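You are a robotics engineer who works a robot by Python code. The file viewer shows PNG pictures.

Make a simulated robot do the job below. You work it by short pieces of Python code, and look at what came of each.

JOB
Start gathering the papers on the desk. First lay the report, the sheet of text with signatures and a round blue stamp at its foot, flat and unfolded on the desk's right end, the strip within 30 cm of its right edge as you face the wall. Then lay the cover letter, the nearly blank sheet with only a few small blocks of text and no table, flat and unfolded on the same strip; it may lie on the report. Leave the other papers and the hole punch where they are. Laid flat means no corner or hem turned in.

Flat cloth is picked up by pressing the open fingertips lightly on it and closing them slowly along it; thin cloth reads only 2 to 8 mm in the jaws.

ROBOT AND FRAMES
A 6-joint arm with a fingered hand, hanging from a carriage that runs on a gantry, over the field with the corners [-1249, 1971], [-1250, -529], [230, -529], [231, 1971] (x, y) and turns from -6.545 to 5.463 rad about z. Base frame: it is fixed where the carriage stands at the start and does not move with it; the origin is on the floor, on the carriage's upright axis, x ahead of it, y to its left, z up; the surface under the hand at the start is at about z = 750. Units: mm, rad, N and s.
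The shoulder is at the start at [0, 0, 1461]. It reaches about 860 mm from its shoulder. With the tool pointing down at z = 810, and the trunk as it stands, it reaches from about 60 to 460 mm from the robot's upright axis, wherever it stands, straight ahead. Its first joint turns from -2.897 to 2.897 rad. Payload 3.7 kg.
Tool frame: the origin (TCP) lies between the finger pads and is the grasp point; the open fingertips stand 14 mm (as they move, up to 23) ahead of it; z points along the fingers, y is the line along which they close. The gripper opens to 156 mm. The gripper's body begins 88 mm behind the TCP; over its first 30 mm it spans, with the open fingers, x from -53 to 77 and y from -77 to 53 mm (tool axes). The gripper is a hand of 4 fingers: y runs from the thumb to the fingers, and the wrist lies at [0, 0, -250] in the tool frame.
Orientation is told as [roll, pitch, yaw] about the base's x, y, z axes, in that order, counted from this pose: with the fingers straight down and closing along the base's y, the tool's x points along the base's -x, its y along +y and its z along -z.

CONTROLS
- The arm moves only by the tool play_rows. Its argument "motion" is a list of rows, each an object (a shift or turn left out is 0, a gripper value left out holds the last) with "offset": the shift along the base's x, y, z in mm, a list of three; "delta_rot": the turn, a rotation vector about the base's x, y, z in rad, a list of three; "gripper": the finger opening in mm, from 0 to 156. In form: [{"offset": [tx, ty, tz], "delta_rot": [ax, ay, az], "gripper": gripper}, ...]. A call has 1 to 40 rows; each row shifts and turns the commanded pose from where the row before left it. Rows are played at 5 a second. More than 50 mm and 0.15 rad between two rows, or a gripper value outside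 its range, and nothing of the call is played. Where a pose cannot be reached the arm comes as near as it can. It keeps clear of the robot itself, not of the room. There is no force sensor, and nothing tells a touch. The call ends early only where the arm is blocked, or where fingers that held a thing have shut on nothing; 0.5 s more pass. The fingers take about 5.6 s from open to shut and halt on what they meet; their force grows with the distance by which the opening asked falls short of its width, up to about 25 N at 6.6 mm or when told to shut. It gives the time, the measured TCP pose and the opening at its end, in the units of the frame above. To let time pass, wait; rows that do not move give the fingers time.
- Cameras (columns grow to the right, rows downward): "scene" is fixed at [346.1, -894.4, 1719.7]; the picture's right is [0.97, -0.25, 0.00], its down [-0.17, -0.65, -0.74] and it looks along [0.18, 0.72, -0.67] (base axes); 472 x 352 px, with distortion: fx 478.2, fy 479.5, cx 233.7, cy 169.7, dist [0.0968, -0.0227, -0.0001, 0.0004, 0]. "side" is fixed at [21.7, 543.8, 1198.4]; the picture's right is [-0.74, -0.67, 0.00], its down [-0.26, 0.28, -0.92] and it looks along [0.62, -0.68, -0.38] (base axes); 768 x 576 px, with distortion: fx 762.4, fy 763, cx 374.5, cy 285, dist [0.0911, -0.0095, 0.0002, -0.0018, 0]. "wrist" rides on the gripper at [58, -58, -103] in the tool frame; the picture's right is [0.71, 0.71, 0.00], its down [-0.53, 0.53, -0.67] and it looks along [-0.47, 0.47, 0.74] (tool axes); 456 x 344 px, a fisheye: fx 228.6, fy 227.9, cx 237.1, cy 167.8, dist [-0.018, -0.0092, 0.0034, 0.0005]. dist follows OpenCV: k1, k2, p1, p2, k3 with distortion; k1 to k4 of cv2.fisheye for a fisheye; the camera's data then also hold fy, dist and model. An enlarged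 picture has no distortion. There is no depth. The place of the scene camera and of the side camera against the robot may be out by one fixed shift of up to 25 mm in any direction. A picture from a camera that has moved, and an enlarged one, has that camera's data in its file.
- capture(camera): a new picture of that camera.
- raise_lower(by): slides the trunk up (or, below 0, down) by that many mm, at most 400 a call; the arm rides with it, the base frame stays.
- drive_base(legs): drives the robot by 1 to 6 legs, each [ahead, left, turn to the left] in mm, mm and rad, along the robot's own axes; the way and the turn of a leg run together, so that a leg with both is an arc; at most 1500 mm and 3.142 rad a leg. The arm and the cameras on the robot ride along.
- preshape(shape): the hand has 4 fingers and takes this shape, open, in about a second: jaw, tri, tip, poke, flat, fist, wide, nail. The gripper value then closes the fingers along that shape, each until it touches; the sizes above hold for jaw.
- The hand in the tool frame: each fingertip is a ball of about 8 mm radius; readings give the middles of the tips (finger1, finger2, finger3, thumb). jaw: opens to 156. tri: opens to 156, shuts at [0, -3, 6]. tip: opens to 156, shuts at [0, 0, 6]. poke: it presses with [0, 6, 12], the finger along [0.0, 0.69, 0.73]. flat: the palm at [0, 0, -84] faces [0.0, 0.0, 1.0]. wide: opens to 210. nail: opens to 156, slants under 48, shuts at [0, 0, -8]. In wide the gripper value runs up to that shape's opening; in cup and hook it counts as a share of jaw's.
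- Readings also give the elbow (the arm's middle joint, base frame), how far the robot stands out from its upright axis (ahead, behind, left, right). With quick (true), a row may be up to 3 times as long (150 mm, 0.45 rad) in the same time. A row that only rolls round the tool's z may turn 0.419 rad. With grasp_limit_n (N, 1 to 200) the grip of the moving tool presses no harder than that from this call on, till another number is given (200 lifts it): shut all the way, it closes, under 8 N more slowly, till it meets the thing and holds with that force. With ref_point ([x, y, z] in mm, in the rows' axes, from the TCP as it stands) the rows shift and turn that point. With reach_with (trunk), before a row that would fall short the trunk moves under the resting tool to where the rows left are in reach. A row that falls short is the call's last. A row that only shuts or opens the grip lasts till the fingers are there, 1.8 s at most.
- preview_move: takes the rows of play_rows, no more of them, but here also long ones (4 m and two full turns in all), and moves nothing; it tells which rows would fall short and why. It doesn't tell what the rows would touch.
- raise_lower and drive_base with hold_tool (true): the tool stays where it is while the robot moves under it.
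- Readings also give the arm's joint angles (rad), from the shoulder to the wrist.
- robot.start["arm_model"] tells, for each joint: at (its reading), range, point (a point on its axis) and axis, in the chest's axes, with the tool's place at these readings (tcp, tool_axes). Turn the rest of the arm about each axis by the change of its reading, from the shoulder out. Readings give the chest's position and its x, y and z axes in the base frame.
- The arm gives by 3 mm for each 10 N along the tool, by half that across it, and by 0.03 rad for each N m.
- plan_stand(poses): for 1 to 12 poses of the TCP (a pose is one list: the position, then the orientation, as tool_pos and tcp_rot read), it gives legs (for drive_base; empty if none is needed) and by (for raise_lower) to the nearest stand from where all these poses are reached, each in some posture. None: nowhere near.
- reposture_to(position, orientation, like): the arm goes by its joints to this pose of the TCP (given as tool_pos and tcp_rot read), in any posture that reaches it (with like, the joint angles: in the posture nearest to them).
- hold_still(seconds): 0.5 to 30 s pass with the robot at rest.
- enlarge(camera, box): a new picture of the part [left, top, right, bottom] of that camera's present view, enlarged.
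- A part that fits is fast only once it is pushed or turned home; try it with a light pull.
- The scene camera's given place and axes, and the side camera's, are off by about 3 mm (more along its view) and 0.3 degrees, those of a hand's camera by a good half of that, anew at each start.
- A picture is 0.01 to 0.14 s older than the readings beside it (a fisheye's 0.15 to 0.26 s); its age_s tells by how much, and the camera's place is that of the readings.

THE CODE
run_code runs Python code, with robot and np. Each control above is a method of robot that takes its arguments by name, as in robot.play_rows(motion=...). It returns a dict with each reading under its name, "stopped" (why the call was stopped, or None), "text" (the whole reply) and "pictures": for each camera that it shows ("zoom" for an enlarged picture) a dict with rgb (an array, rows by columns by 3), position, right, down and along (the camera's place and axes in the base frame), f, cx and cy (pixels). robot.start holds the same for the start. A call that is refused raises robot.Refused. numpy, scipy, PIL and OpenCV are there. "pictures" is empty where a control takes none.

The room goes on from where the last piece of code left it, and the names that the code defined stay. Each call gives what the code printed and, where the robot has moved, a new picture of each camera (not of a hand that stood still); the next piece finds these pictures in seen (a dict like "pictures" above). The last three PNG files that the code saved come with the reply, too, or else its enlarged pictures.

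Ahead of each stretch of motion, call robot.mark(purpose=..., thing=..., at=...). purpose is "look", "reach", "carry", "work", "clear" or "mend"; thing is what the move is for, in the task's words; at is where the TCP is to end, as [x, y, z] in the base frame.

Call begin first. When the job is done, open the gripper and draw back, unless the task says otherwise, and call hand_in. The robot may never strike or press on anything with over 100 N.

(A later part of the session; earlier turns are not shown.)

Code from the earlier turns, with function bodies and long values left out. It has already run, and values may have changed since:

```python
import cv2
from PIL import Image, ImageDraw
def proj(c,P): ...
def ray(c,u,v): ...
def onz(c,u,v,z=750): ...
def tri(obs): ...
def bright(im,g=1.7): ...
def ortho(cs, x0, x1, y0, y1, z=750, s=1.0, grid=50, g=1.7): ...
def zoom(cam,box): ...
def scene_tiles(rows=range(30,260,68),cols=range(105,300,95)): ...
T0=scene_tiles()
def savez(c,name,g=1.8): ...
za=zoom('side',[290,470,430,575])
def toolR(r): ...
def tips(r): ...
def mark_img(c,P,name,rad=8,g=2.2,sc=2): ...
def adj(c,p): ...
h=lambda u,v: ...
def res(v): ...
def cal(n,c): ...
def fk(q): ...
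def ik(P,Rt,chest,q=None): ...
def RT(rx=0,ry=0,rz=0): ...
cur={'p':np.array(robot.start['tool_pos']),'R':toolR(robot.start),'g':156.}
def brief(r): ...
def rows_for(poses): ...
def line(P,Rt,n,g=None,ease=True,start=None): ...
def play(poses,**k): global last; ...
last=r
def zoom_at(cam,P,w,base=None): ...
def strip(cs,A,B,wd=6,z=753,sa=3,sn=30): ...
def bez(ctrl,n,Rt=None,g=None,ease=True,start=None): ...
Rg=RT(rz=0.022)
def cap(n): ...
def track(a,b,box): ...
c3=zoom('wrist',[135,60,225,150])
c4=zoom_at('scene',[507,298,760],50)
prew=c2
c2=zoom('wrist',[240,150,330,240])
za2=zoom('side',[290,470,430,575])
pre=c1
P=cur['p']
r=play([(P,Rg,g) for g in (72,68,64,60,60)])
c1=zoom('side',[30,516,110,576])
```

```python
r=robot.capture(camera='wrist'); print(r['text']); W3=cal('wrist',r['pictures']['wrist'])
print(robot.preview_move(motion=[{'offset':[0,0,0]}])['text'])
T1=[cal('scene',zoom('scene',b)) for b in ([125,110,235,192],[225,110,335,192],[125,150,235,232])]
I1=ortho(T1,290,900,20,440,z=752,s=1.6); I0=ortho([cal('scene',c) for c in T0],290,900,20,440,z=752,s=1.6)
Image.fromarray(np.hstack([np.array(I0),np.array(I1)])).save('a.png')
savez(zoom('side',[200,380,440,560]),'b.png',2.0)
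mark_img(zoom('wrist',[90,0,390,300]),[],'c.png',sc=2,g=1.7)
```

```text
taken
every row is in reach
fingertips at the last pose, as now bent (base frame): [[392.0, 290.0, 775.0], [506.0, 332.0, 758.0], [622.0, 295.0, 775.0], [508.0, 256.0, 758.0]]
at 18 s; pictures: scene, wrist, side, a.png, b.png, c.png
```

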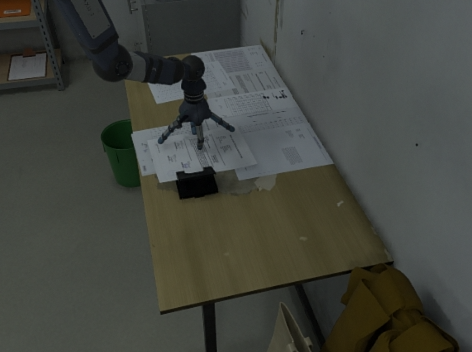

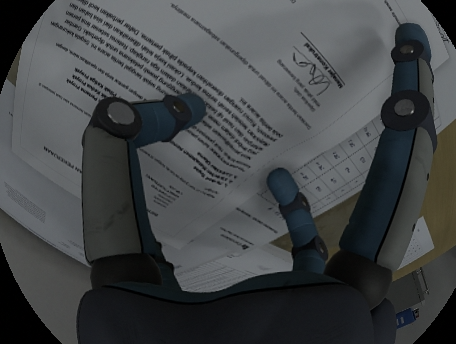

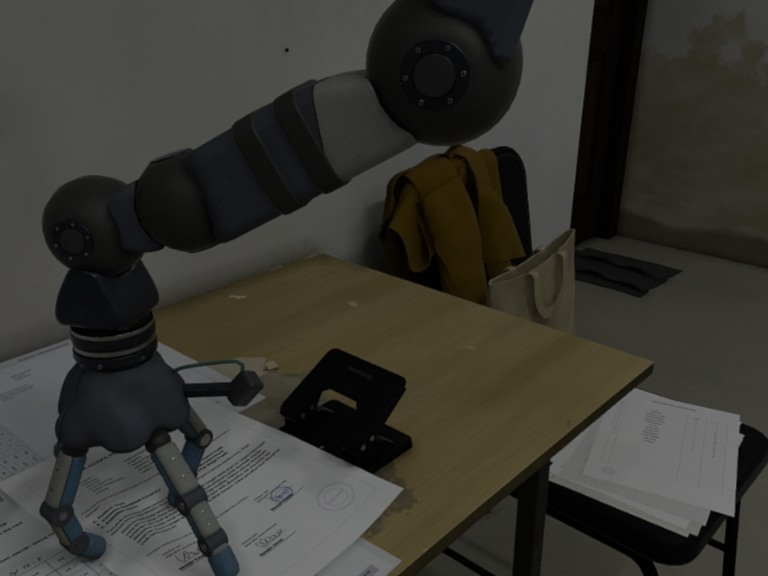

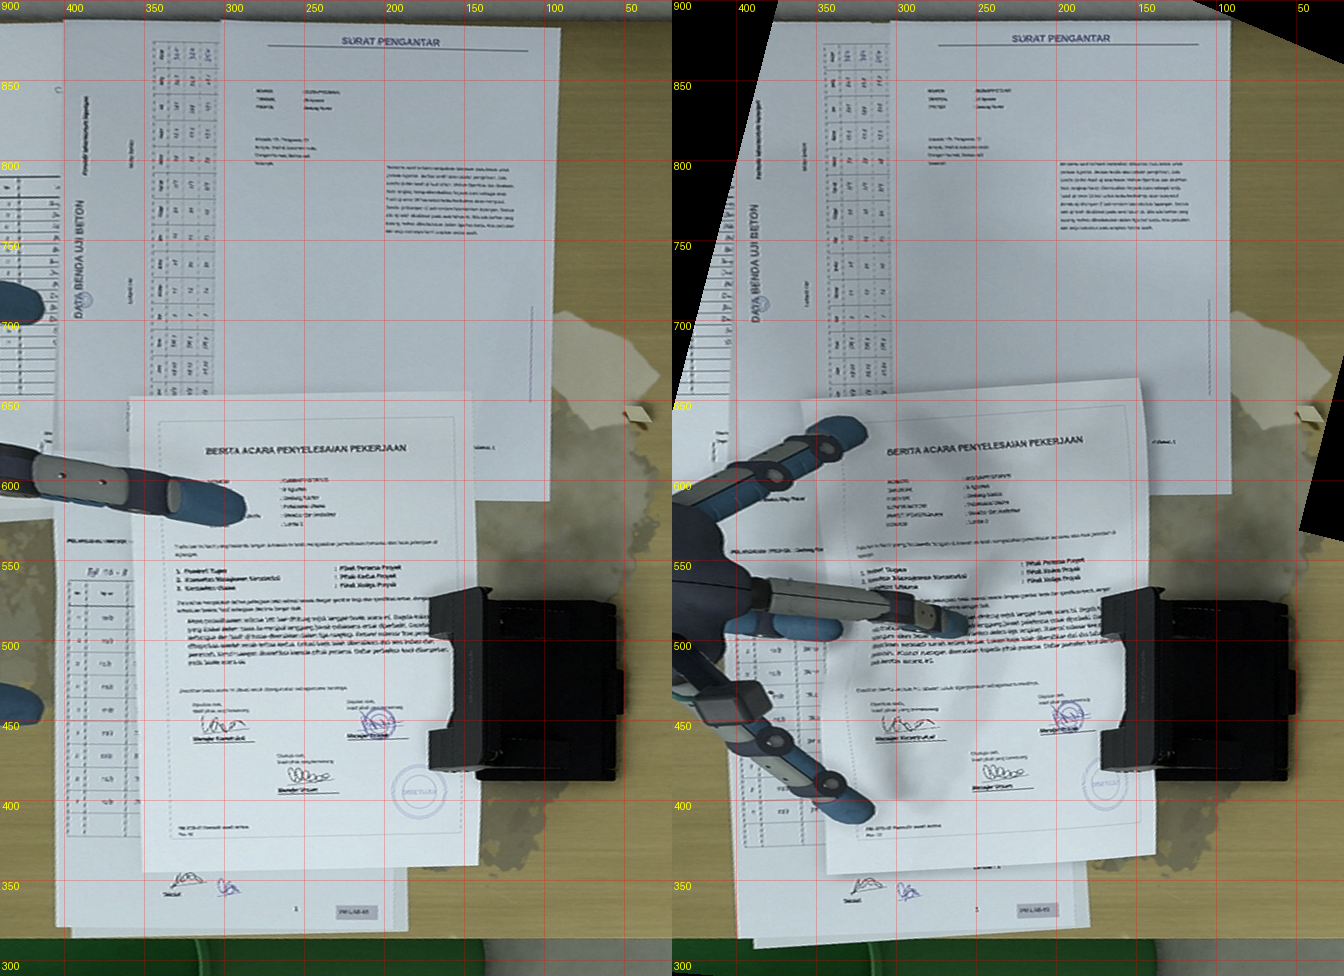

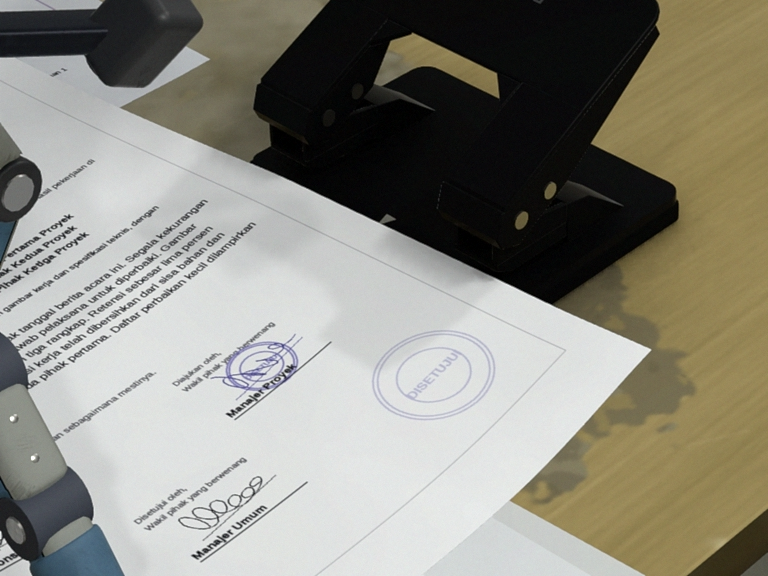

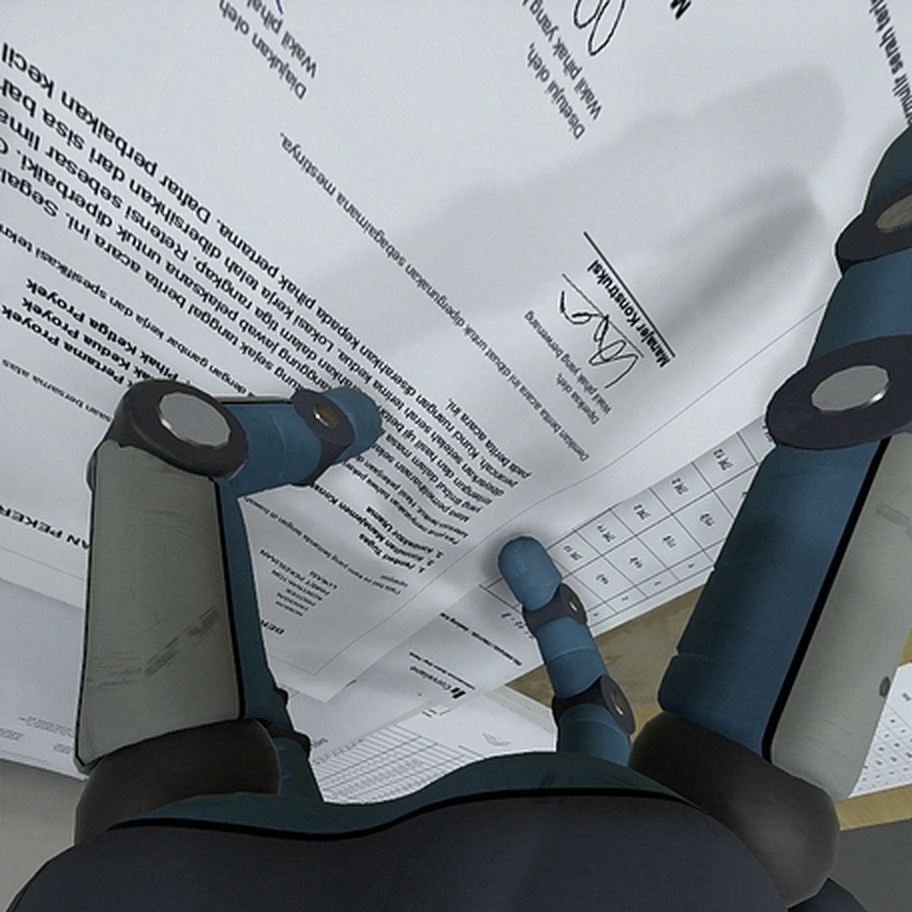

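```python
def gray(I): 
    g=cv2.cvtColor(np.array(I),cv2.COLOR_RGB2GRAY); return cv2.createCLAHE(2.0,(8,8)).apply(g)
sift=cv2.SIFT_create(contrastThreshold=0.02)
def stereo(csA,csB,box,z=757,s=3,maxd=60,tol=1.5):
    x0,x1,y0,y1=box
    A=gray(ortho(csA,*box,z=z,s=s,grid=0));B=gray(ortho(csB,*box,z=z,s=s,grid=0))
    oa=np.array(csA[0]['position']);ob=np.array(csB[0]['position']); out=[]
    A=cv2.GaussianBlur(A,(0,0),1.5);B=cv2.GaussianBlur(B,(0,0),1.5)
    w=int(9*s)
    for i in range(w,A.shape[0]-w,int(8*s)):
        for j in range(w,A.shape[1]-w,int(8*s)):
            t=A[i-w:i+w,j-w:j+w]
            if t.std()<8 or t.mean()<80: continue
            m=int(maxd*s); i0=max(0,i-w-m);j0=max(0,j-w-m)
            M=cv2.matchTemplate(B[i0:i+w+m,j0:j+w+m],t,cv2.TM_CCOEFF_NORMED); _,mx,_,loc=cv2.minMaxLoc(M)
            if mx<0.7: continue
            pa=np.array([x1-i/s,y1-j/s,z]);pb=np.array([x1-(i0+loc[1]+w)/s,y1-(j0+loc[0]+w)/s,z])
            da=(pa-oa)/np.linalg.norm(pa-oa);db=(pb-ob)/np.linalg.norm(pb-ob)
            tt=np.linalg.lstsq(np.c_[da,-db],ob-oa,rcond=None)[0]; qa=oa+da*tt[0];qb=ob+db*tt[1]
            if np.linalg.norm(qa-qb)<tol: out.append((qa+qb)/2)
    return np.array(out)
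def show_h(cs,pts,box,name,z=757,s=3):
    I=ortho(cs,*box,z=z,s=s); D=ImageDraw.Draw(I)
    for p in pts: D.text(((box[3]-p[1])*s,(box[1]-p[0])*s),'%d'%round(p[2]-750),fill=(255,0,0))
    I.save(name)
box=(340,680,110,370)
sc_=[cal('scene',zoom('scene',b)) for b in ([140,120,220,186],[190,115,270,181])]
sd_=[cal('side',zoom('side',b)) for b in ([0,390,248,576],[170,390,418,576])]
wr_=[W3]+[cal('wrist',zoom('wrist',b)) for b in ([20,0,190,170],[150,0,320,170],[270,0,440,170],[130,110,300,280])]
p1=stereo(sc_,sd_,box,tol=2.5); p2=stereo(sc_,wr_,box,tol=2.5)
show_h(sd_,p1,box,'a.png'); show_h(wr_,p2,box,'b.png')
```

```text
at 18 s; pictures: a.png, b.png
```

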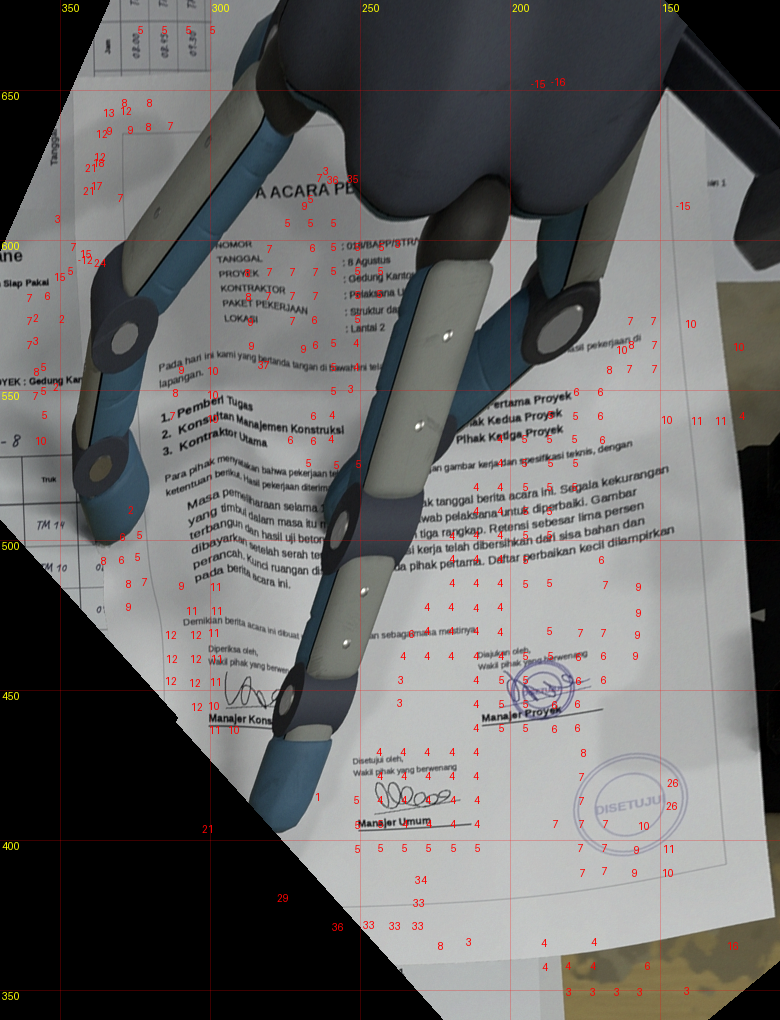

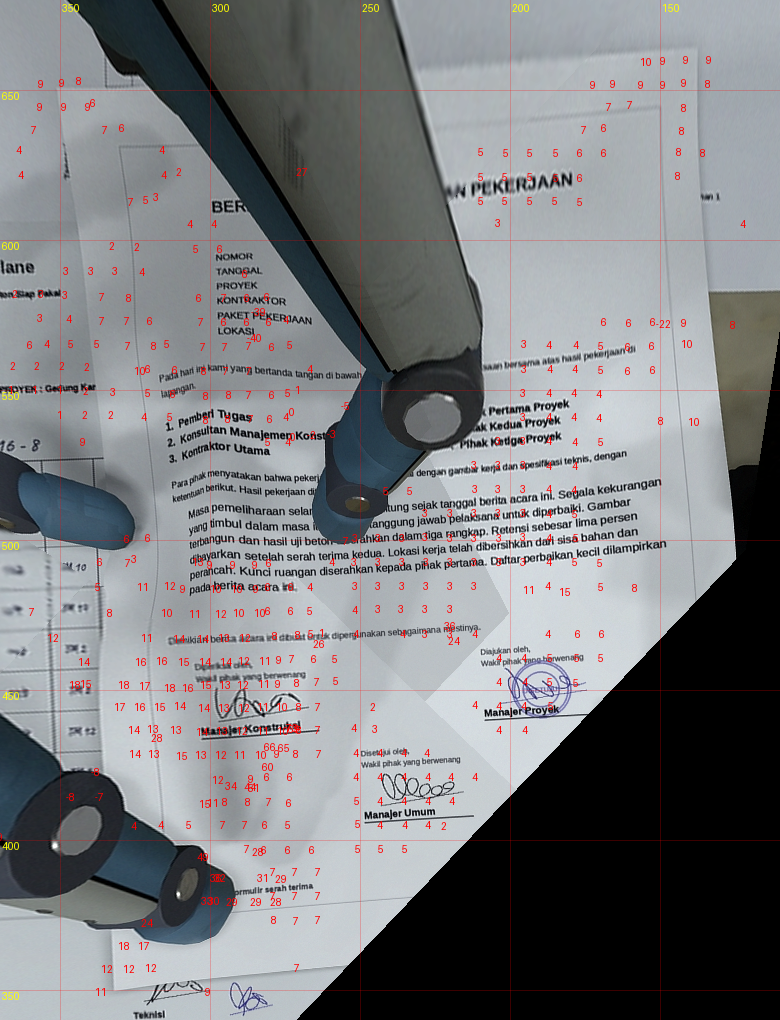

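```python
Rg=cur['R']; P=cur['p']; ims=[]
for g in (55,50):
    r=play([(P,Rg,g)],grasp_limit_n=3)
    ims.append(np.vstack([cv2.resize(zoom('wrist',[130,30,370,270])['rgb'],(600,600)),cv2.resize(zoom('side',[0,400,235,576])['rgb'],(600,450))]))
    ft=np.array(r['fingertips'])
    if r['stopped'] or abs(r['gripper_width']-g)>3 or abs(ft[1,1]+ft[3,1])>6: break
Image.fromarray(bright(np.hstack(ims),1.8)).save('a.png')
```

```text
{'stopped': None, 'clock': 23.4, 'tool_pos': [508.4, 292.0, 764.7], 'tcp_rot': [0.002, -0.001, 0.023], 'gripper_width': 55.9, 'fingertips': [[109.3, 0.3, -7.8], [0.1, 32.7, 5.0], [-108.9, -0.3, -5.7], [-0.1, -34.1, 4.4]], 'joint angles': [-0.539, 0.148, 0.0, 1.108, -0.003, -1.255, -1.052], 'chest position': [227.0, 124.6, 1460.8]}
{'stopped': None, 'clock': 24.1, 'tool_pos': [508.2, 291.9, 764.7], 'tcp_rot': [0.0, -0.001, 0.023], 'gripper_width': 52.3, 'fingertips': [[104.2, -0.4, -2.2], [0.1, 30.4, 5.0], [-107.5, 0.4, -6.8], [0.2, -31.7, 5.9]], 'joint angles': [-0.543, 0.15, 0.0, 1.107, 0.002, -1.257, -1.054], 'chest position': [227.0, 124.5, 1460.9]}
at 24 s; pictures: scene, wrist, side, a.png
```

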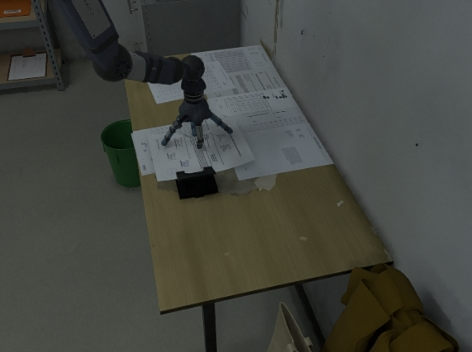

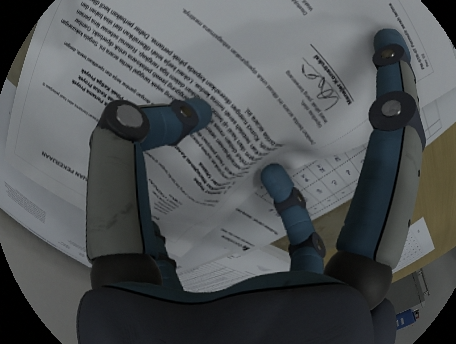

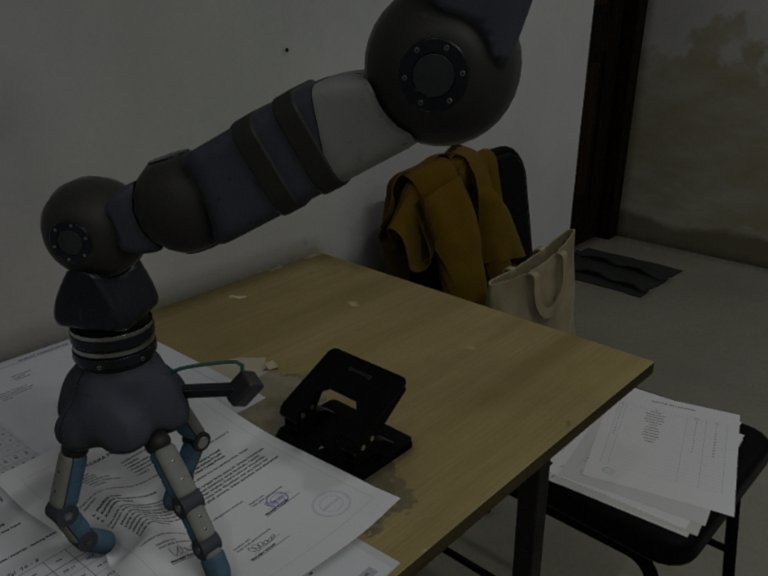

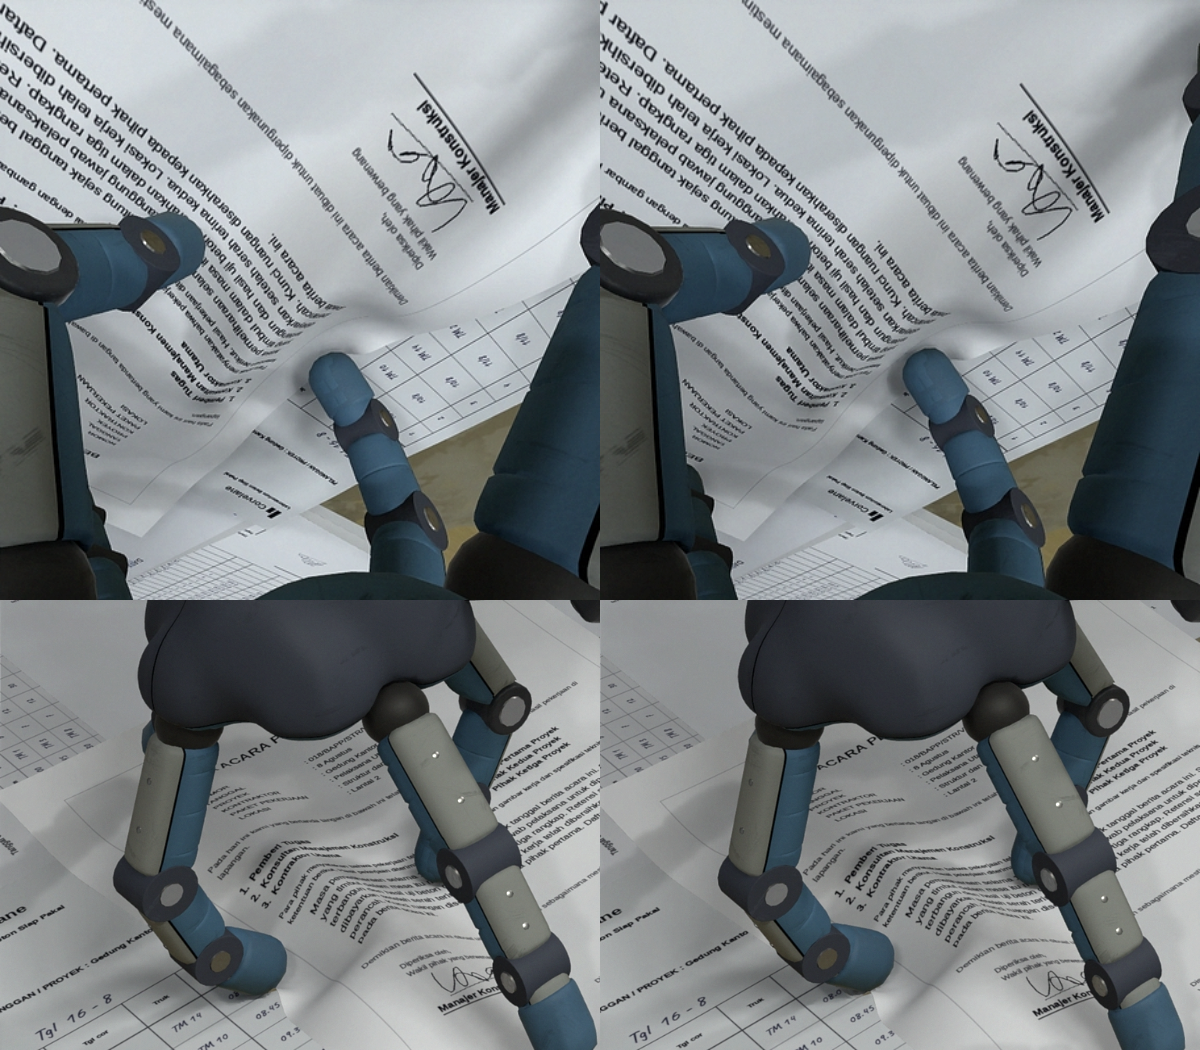

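```python
print(robot.preview_move(motion=[{'offset':[0,0,0]}])['text'])
ims=[]
r=play([(P,Rg,g) for g in (45,40,35,30)])
ims.append(np.hstack([cv2.resize(zoom('wrist',[110,0,440,330])['rgb'],(600,600)),cv2.resize(zoom('side',[0,380,262,576])['rgb'],(800,600))]))
Image.fromarray(bright(np.hstack(ims),1.8)).save('a.png')
mark_img(zoom('scene',[128,100,268,205]),[],'c.png',sc=2,g=1.8)
print(robot.preview_move(motion=[{'offset':[0,0,0]}])['text'])
```

```text
every row is in reach
fingertips at the last pose, as now bent (base frame): [[403.0, 290.0, 766.0], [506.0, 324.0, 759.0], [615.0, 295.0, 770.0], [508.0, 261.0, 759.0]]
{'stopped': None, 'clock': 25.4, 'tool_pos': [508.3, 291.8, 765.1], 'tcp_rot': [-0.002, 0.0, 0.022], 'gripper_width': 43.2, 'fingertips': [[103.1, 0.8, -1.7], [0.1, 26.8, 5.3], [-107.5, 0.4, -6.8], [0.6, -27.8, 5.5]], 'joint angles': [-0.543, 0.15, 0.0, 1.108, 0.005, -1.258, -1.056], 'chest position': [227.0, 124.5, 1460.9]}
every row is in reach
fingertips at the last pose, as now bent (base frame): [[404.0, 290.0, 766.0], [506.0, 319.0, 759.0], [615.0, 295.0, 770.0], [507.0, 266.0, 759.0]]
at 26 s; pictures: scene, wrist, side, a.png, c.png
```

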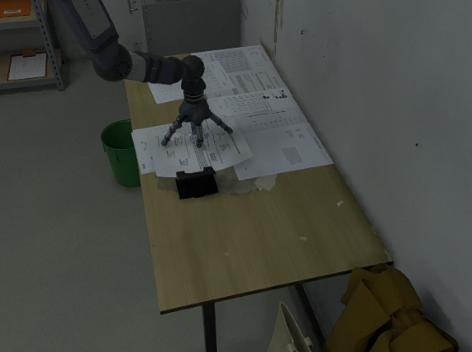

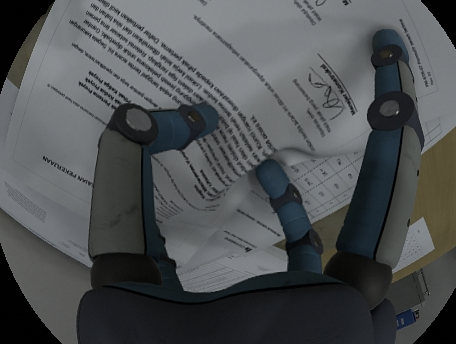

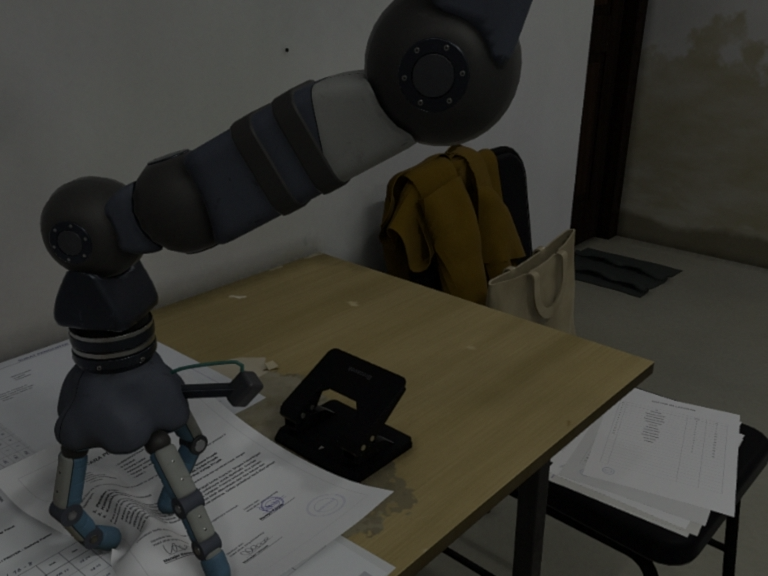

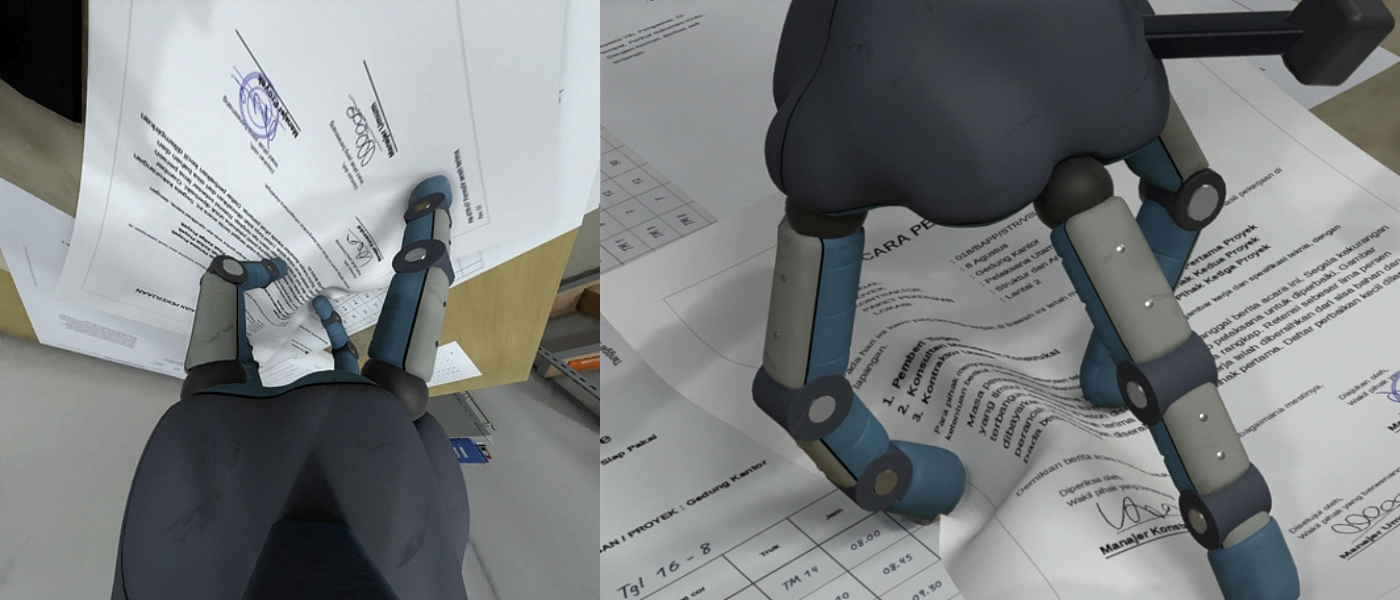

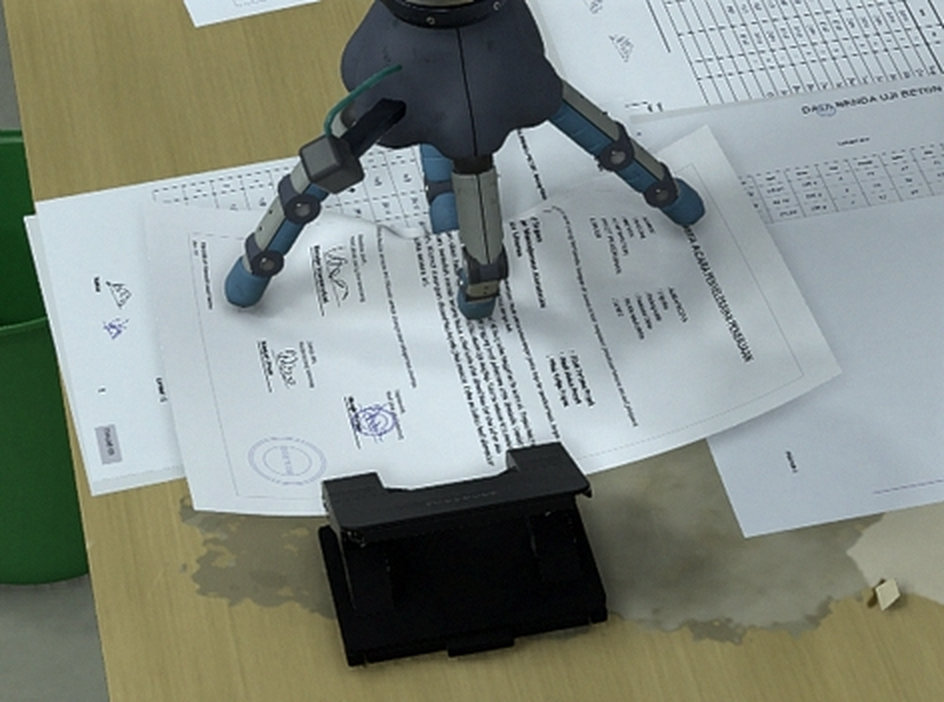

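```python
def look3(sidebox=[0,380,262,576],scenebox=[128,100,268,205]):
    Image.fromarray(bright(np.hstack([cv2.resize(zoom('wrist',[130,20,370,260])['rgb'],(600,600)),cv2.resize(zoom('side',sidebox)['rgb'],(800,600))]),1.8)).save('a.png')
    mark_img(zoom('scene',scenebox),[],'c.png',sc=2,g=1.8)
    print(robot.preview_move(motion=[{'offset':[0,0,0]}])['text'])
r=play([(P,Rg,g) for g in (25,20,15)],grasp_limit_n=5.5)
look3()
```

```text
{'stopped': None, 'clock': 26.8, 'tool_pos': [508.1, 292.0, 764.4], 'tcp_rot': [0.0, 0.0, 0.022], 'gripper_width': 32.2, 'fingertips': [[93.7, -0.2, 2.9], [-0.1, 18.5, 4.3], [-101.6, -0.5, -1.1], [0.4, -20.0, 4.7]], 'joint angles': [-0.541, 0.15, 0.0, 1.107, -0.002, -1.255, -1.052], 'chest position': [227.0, 124.6, 1460.9]}
every row is in reach
fingertips at the last pose, as now bent (base frame): [[415.0, 290.0, 761.0], [506.0, 310.0, 761.0], [609.0, 295.0, 765.0], [507.0, 275.0, 760.0]]
at 27 s; pictures: scene, wrist, side, a.png, c.png
```

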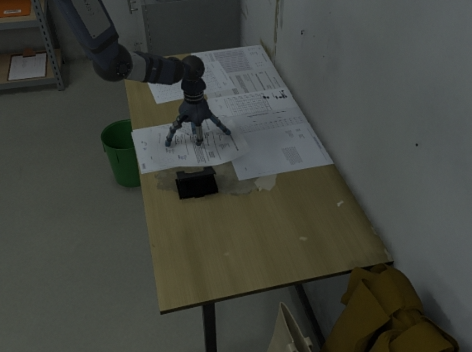

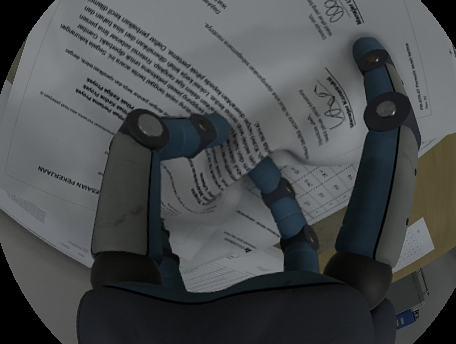

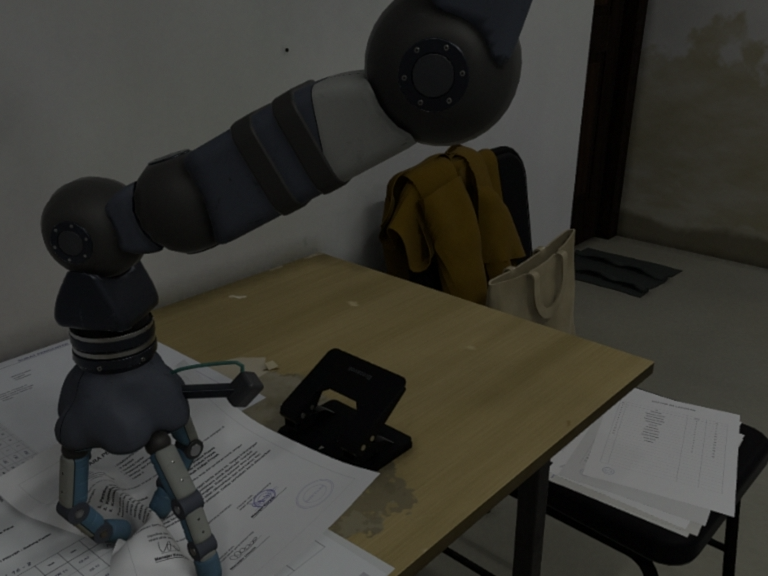

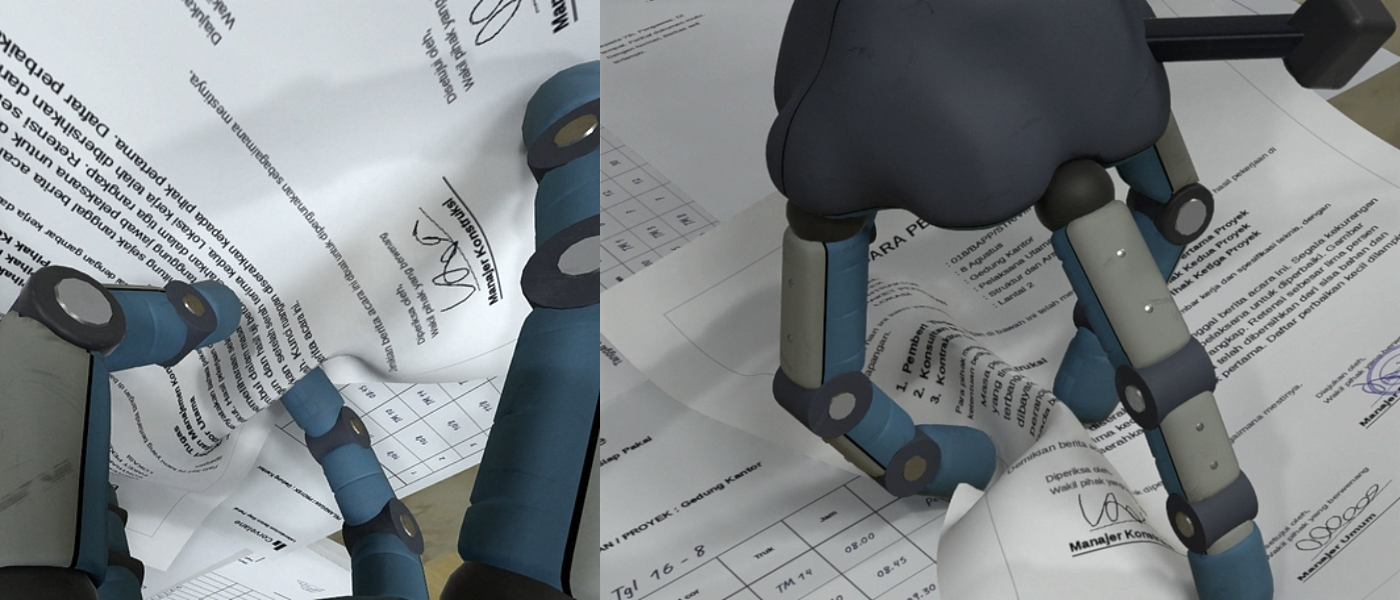

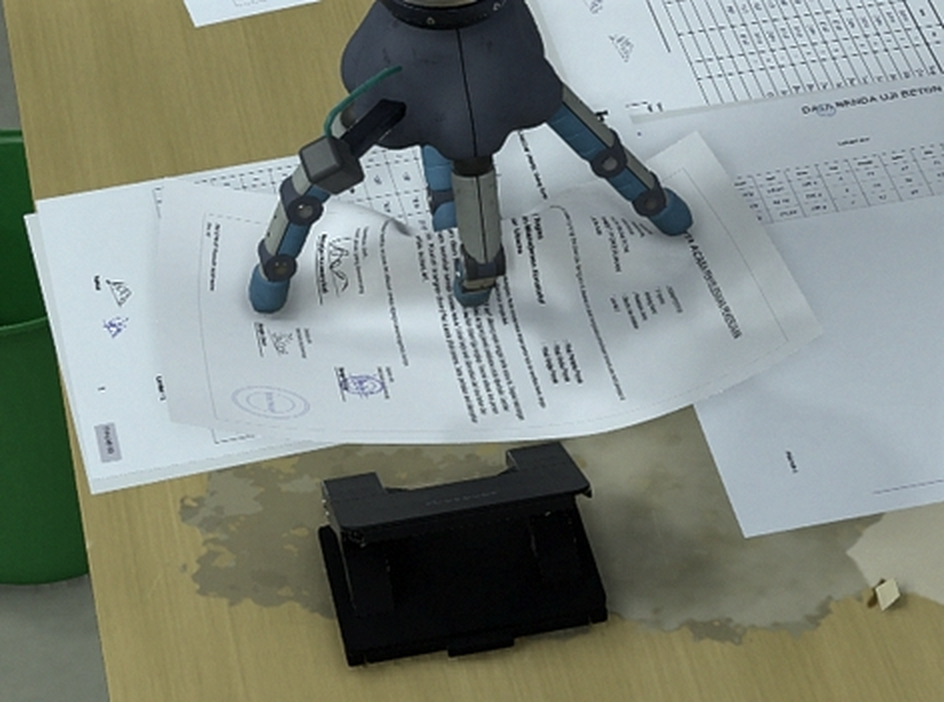

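```python
robot.mark(purpose='carry',thing='the report',at=[490,-90,767])
r=play(line(P+[0,0,30],Rg,6))
look3()
```

```text
{'stopped': None, 'clock': 28.9, 'tool_pos': [506.5, 293.2, 792.3], 'tcp_rot': [0.001, 0.002, 0.023], 'gripper_width': 20.3, 'fingertips': [[92.0, 0.1, 2.6], [-0.3, 11.3, 3.4], [-101.6, -0.5, -1.1], [0.4, -13.4, 3.6]], 'joint angles': [-0.541, 0.11, 0.0, 1.274, -0.005, -1.382, -1.049], 'chest position': [226.9, 124.6, 1460.9]}
every row is in reach
fingertips at the last pose, as now bent (base frame): [[415.0, 290.0, 791.0], [507.0, 303.0, 791.0], [609.0, 295.0, 795.0], [507.0, 282.0, 790.0]]
at 30 s; pictures: scene, wrist, side, a.png, c.png
```

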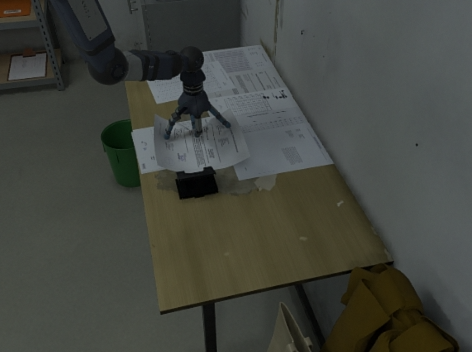

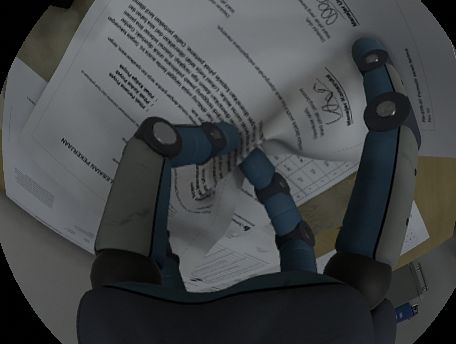

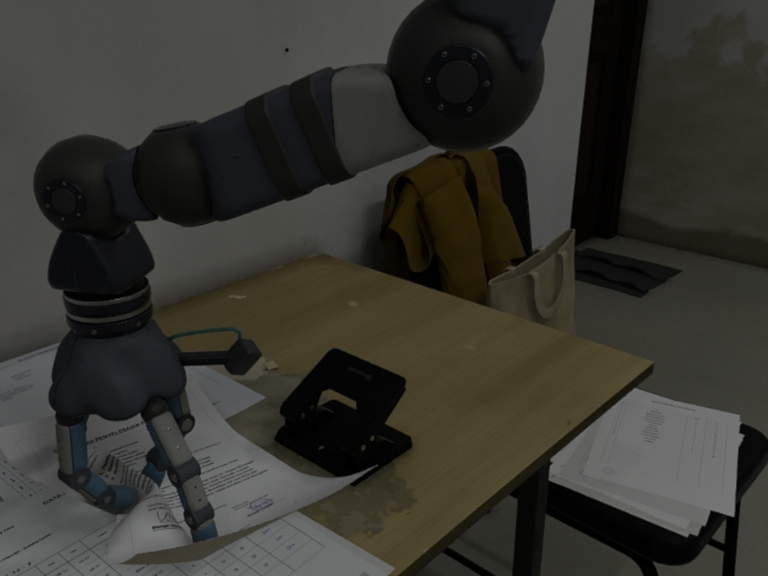

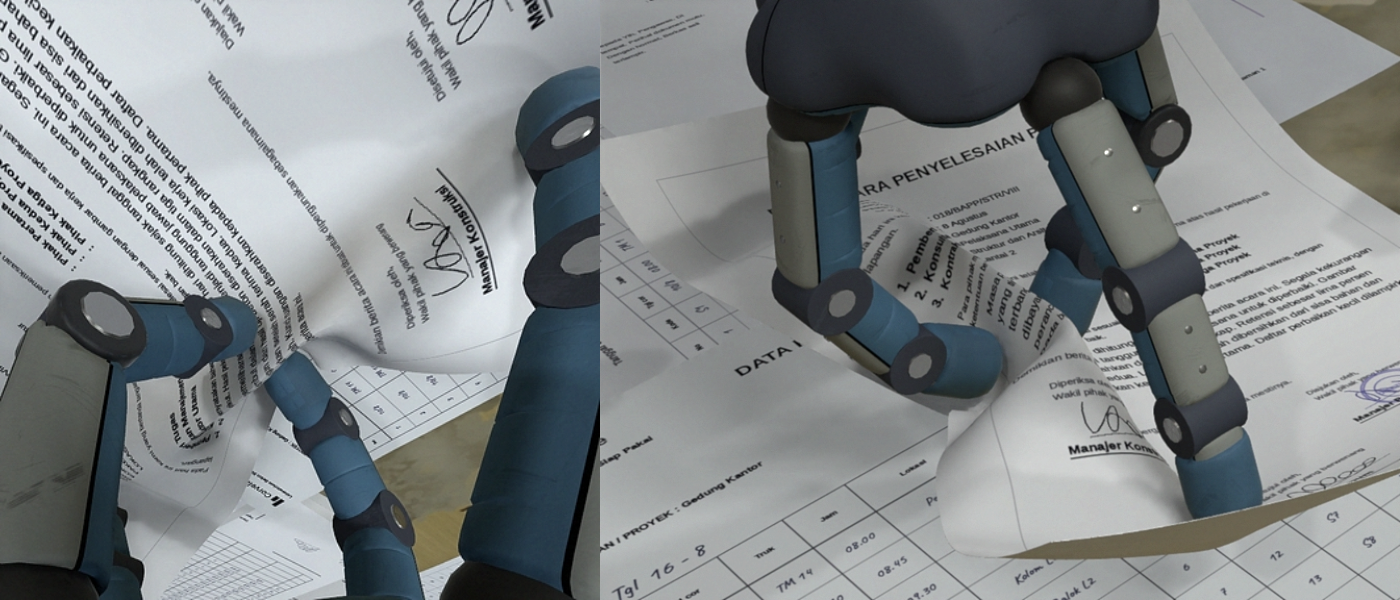

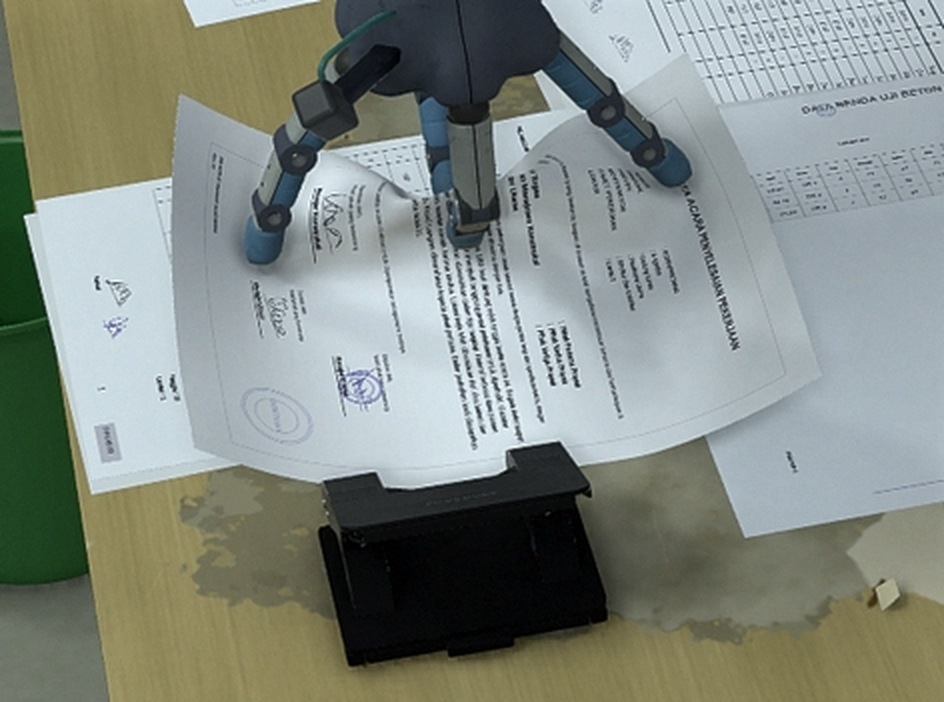

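```python
r=play(bez([[506,293,880],[503,262,935]],10,Rg))
look3(sidebox=[0,200,400,500],scenebox=[128,70,268,175])
```

```text
{'stopped': None, 'clock': 34.3, 'tool_pos': [501.9, 262.4, 935.5], 'tcp_rot': [0.001, 0.0, 0.023], 'gripper_width': 12.4, 'fingertips': [[109.2, -0.4, -6.4], [-0.1, 14.8, 6.5], [-111.0, 0.2, -8.7], [0.8, -12.8, 6.0]], 'joint angles': [-0.464, 0.037, 0.0, 1.899, 0.003, -1.934, -1.134], 'chest position': [227.0, 124.6, 1460.9]}
every row is in reach
fingertips at the last pose, as now bent (base frame): [[395.0, 260.0, 941.0], [503.0, 277.0, 929.0], [614.0, 265.0, 943.0], [504.0, 250.0, 929.0]]
at 35 s; pictures: scene, wrist, side, a.png, c.png
```

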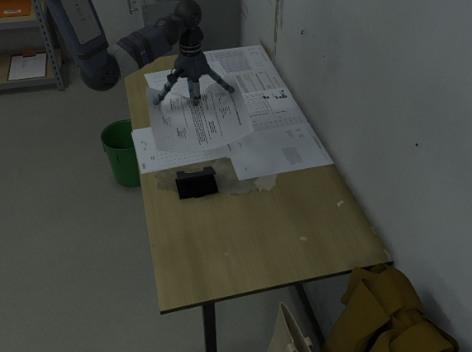

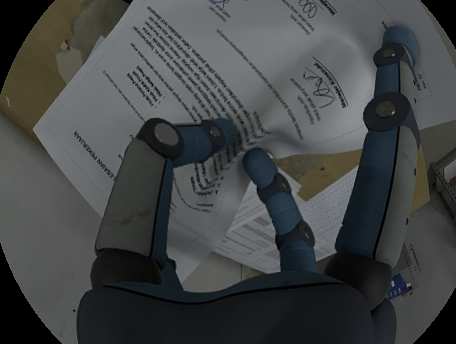

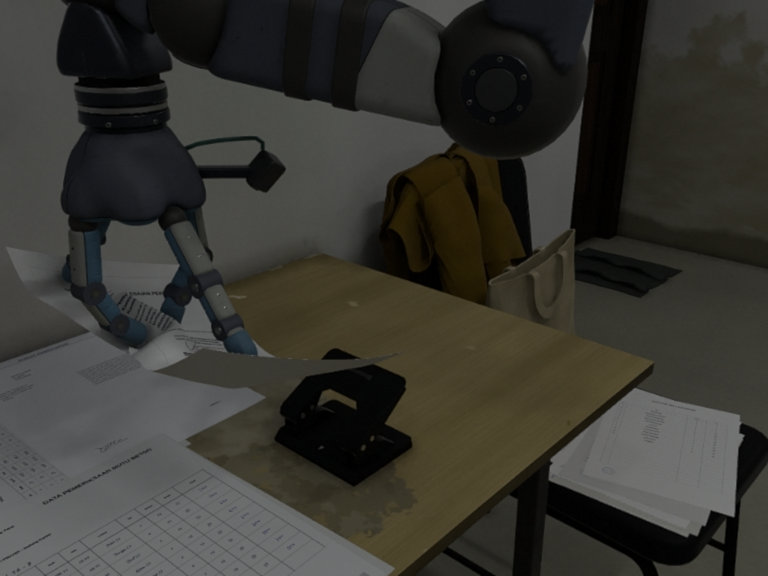

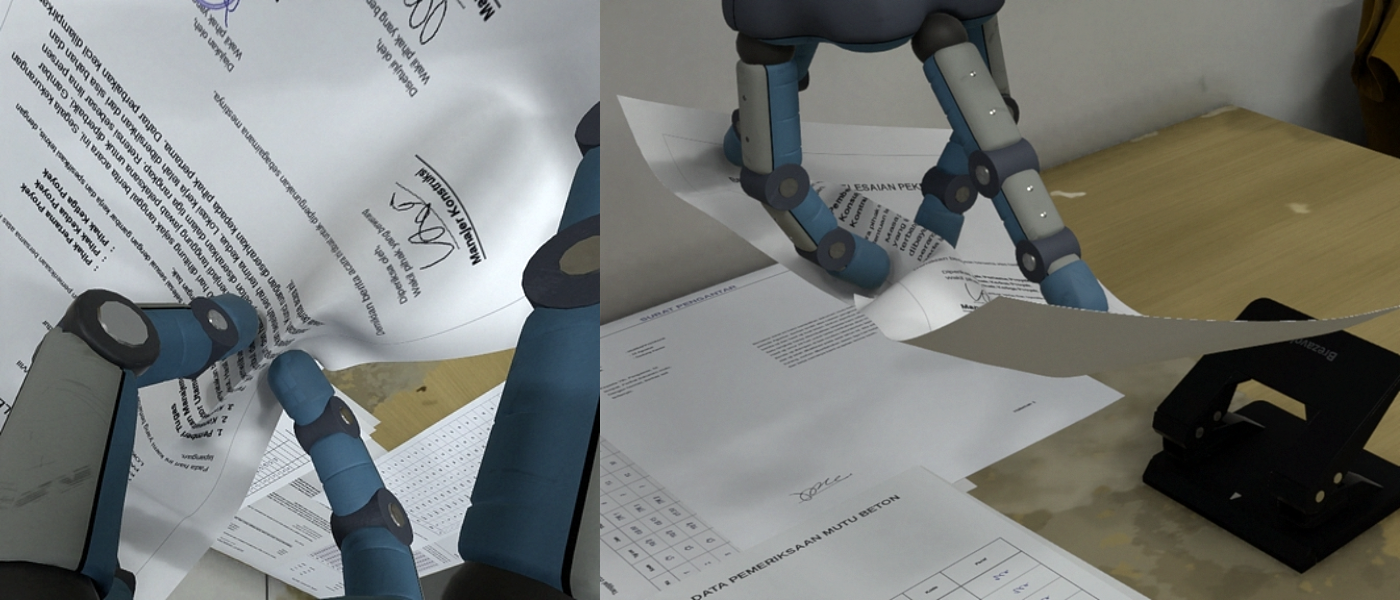

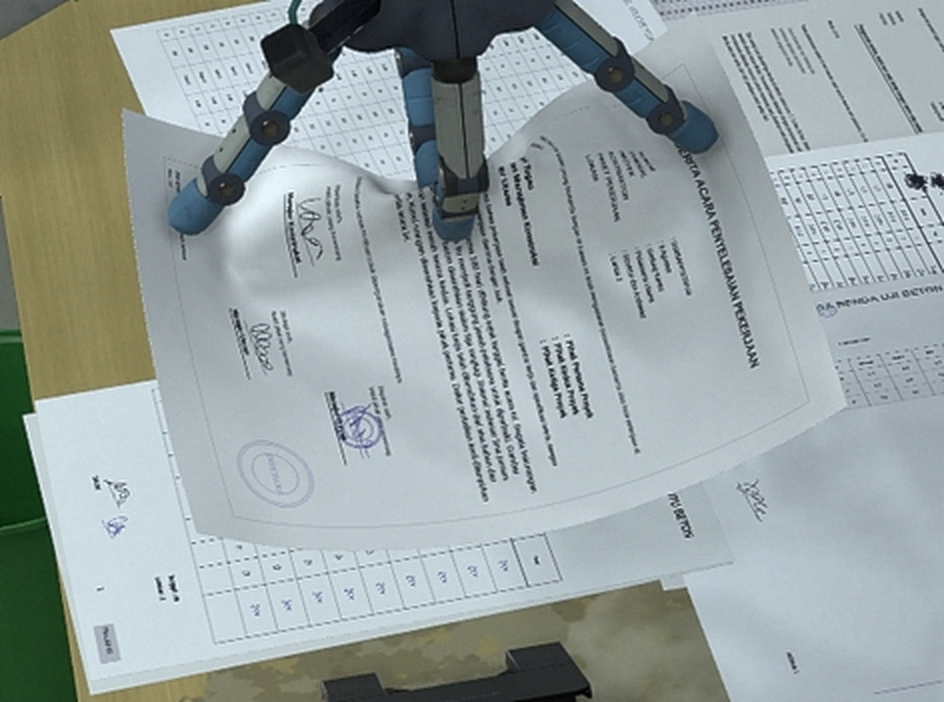

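```python
Rp=RT(rz=0.0)
path=bez([[497,60,945],[490,-76,975],[490,-76,790]],20,Rp)
print([np.round(p[0]).tolist() for p in path])
pv=robot.preview_move(motion=rows_for(path))['text']; print(pv)
if pv.startswith('every'):
    r=play(path)
    look3(sidebox=[260,160,620,430],scenebox=[130,140,340,298])
```

```text
[[503.0, 258.0, 935.0], [502.0, 245.0, 936.0], [502.0, 226.0, 937.0], [501.0, 201.0, 939.0], [500.0, 172.0, 940.0], [499.0, 141.0, 942.0], [498.0, 109.0, 943.0], [497.0, 76.0, 943.0], [495.0, 45.0, 941.0], [494.0, 17.0, 936.0], [493.0, -8.0, 927.0], [492.0, -29.0, 916.0], [491.0, -45.0, 900.0], [491.0, -58.0, 882.0], [490.0, -66.0, 862.0], [490.0, -72.0, 841.0], [490.0, -75.0, 821.0], [490.0, -76.0, 805.0], [490.0, -76.0, 794.0], [490.0, -76.0, 790.0]]
every row is in reach
fingertips at the last pose, as now bent (base frame): [[381.0, -75.0, 796.0], [490.0, -61.0, 784.0], [601.0, -75.0, 798.0], [490.0, -88.0, 784.0]]
{'stopped': None, 'clock': 39.2, 'tool_pos': [490.5, -76.0, 789.3], 'tcp_rot': [-0.002, 0.004, 0.007], 'gripper_width': 12.4, 'fingertips': [[109.2, -0.4, -6.4], [-0.1, 14.8, 6.5], [-111.0, 0.2, -8.7], [0.8, -12.8, 6.0]], 'joint angles': [0.644, 0.131, 0.0, 1.234, 0.012, -1.365, -2.234], 'chest position': [227.0, 124.6, 1460.9]}
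every row is in reach
fingertips at the last pose, as now bent (base frame): [[381.0, -75.0, 796.0], [490.0, -61.0, 784.0], [601.0, -75.0, 798.0], [490.0, -88.0, 784.0]]
at 39 s; pictures: scene, wrist, side, a.png, c.png
```

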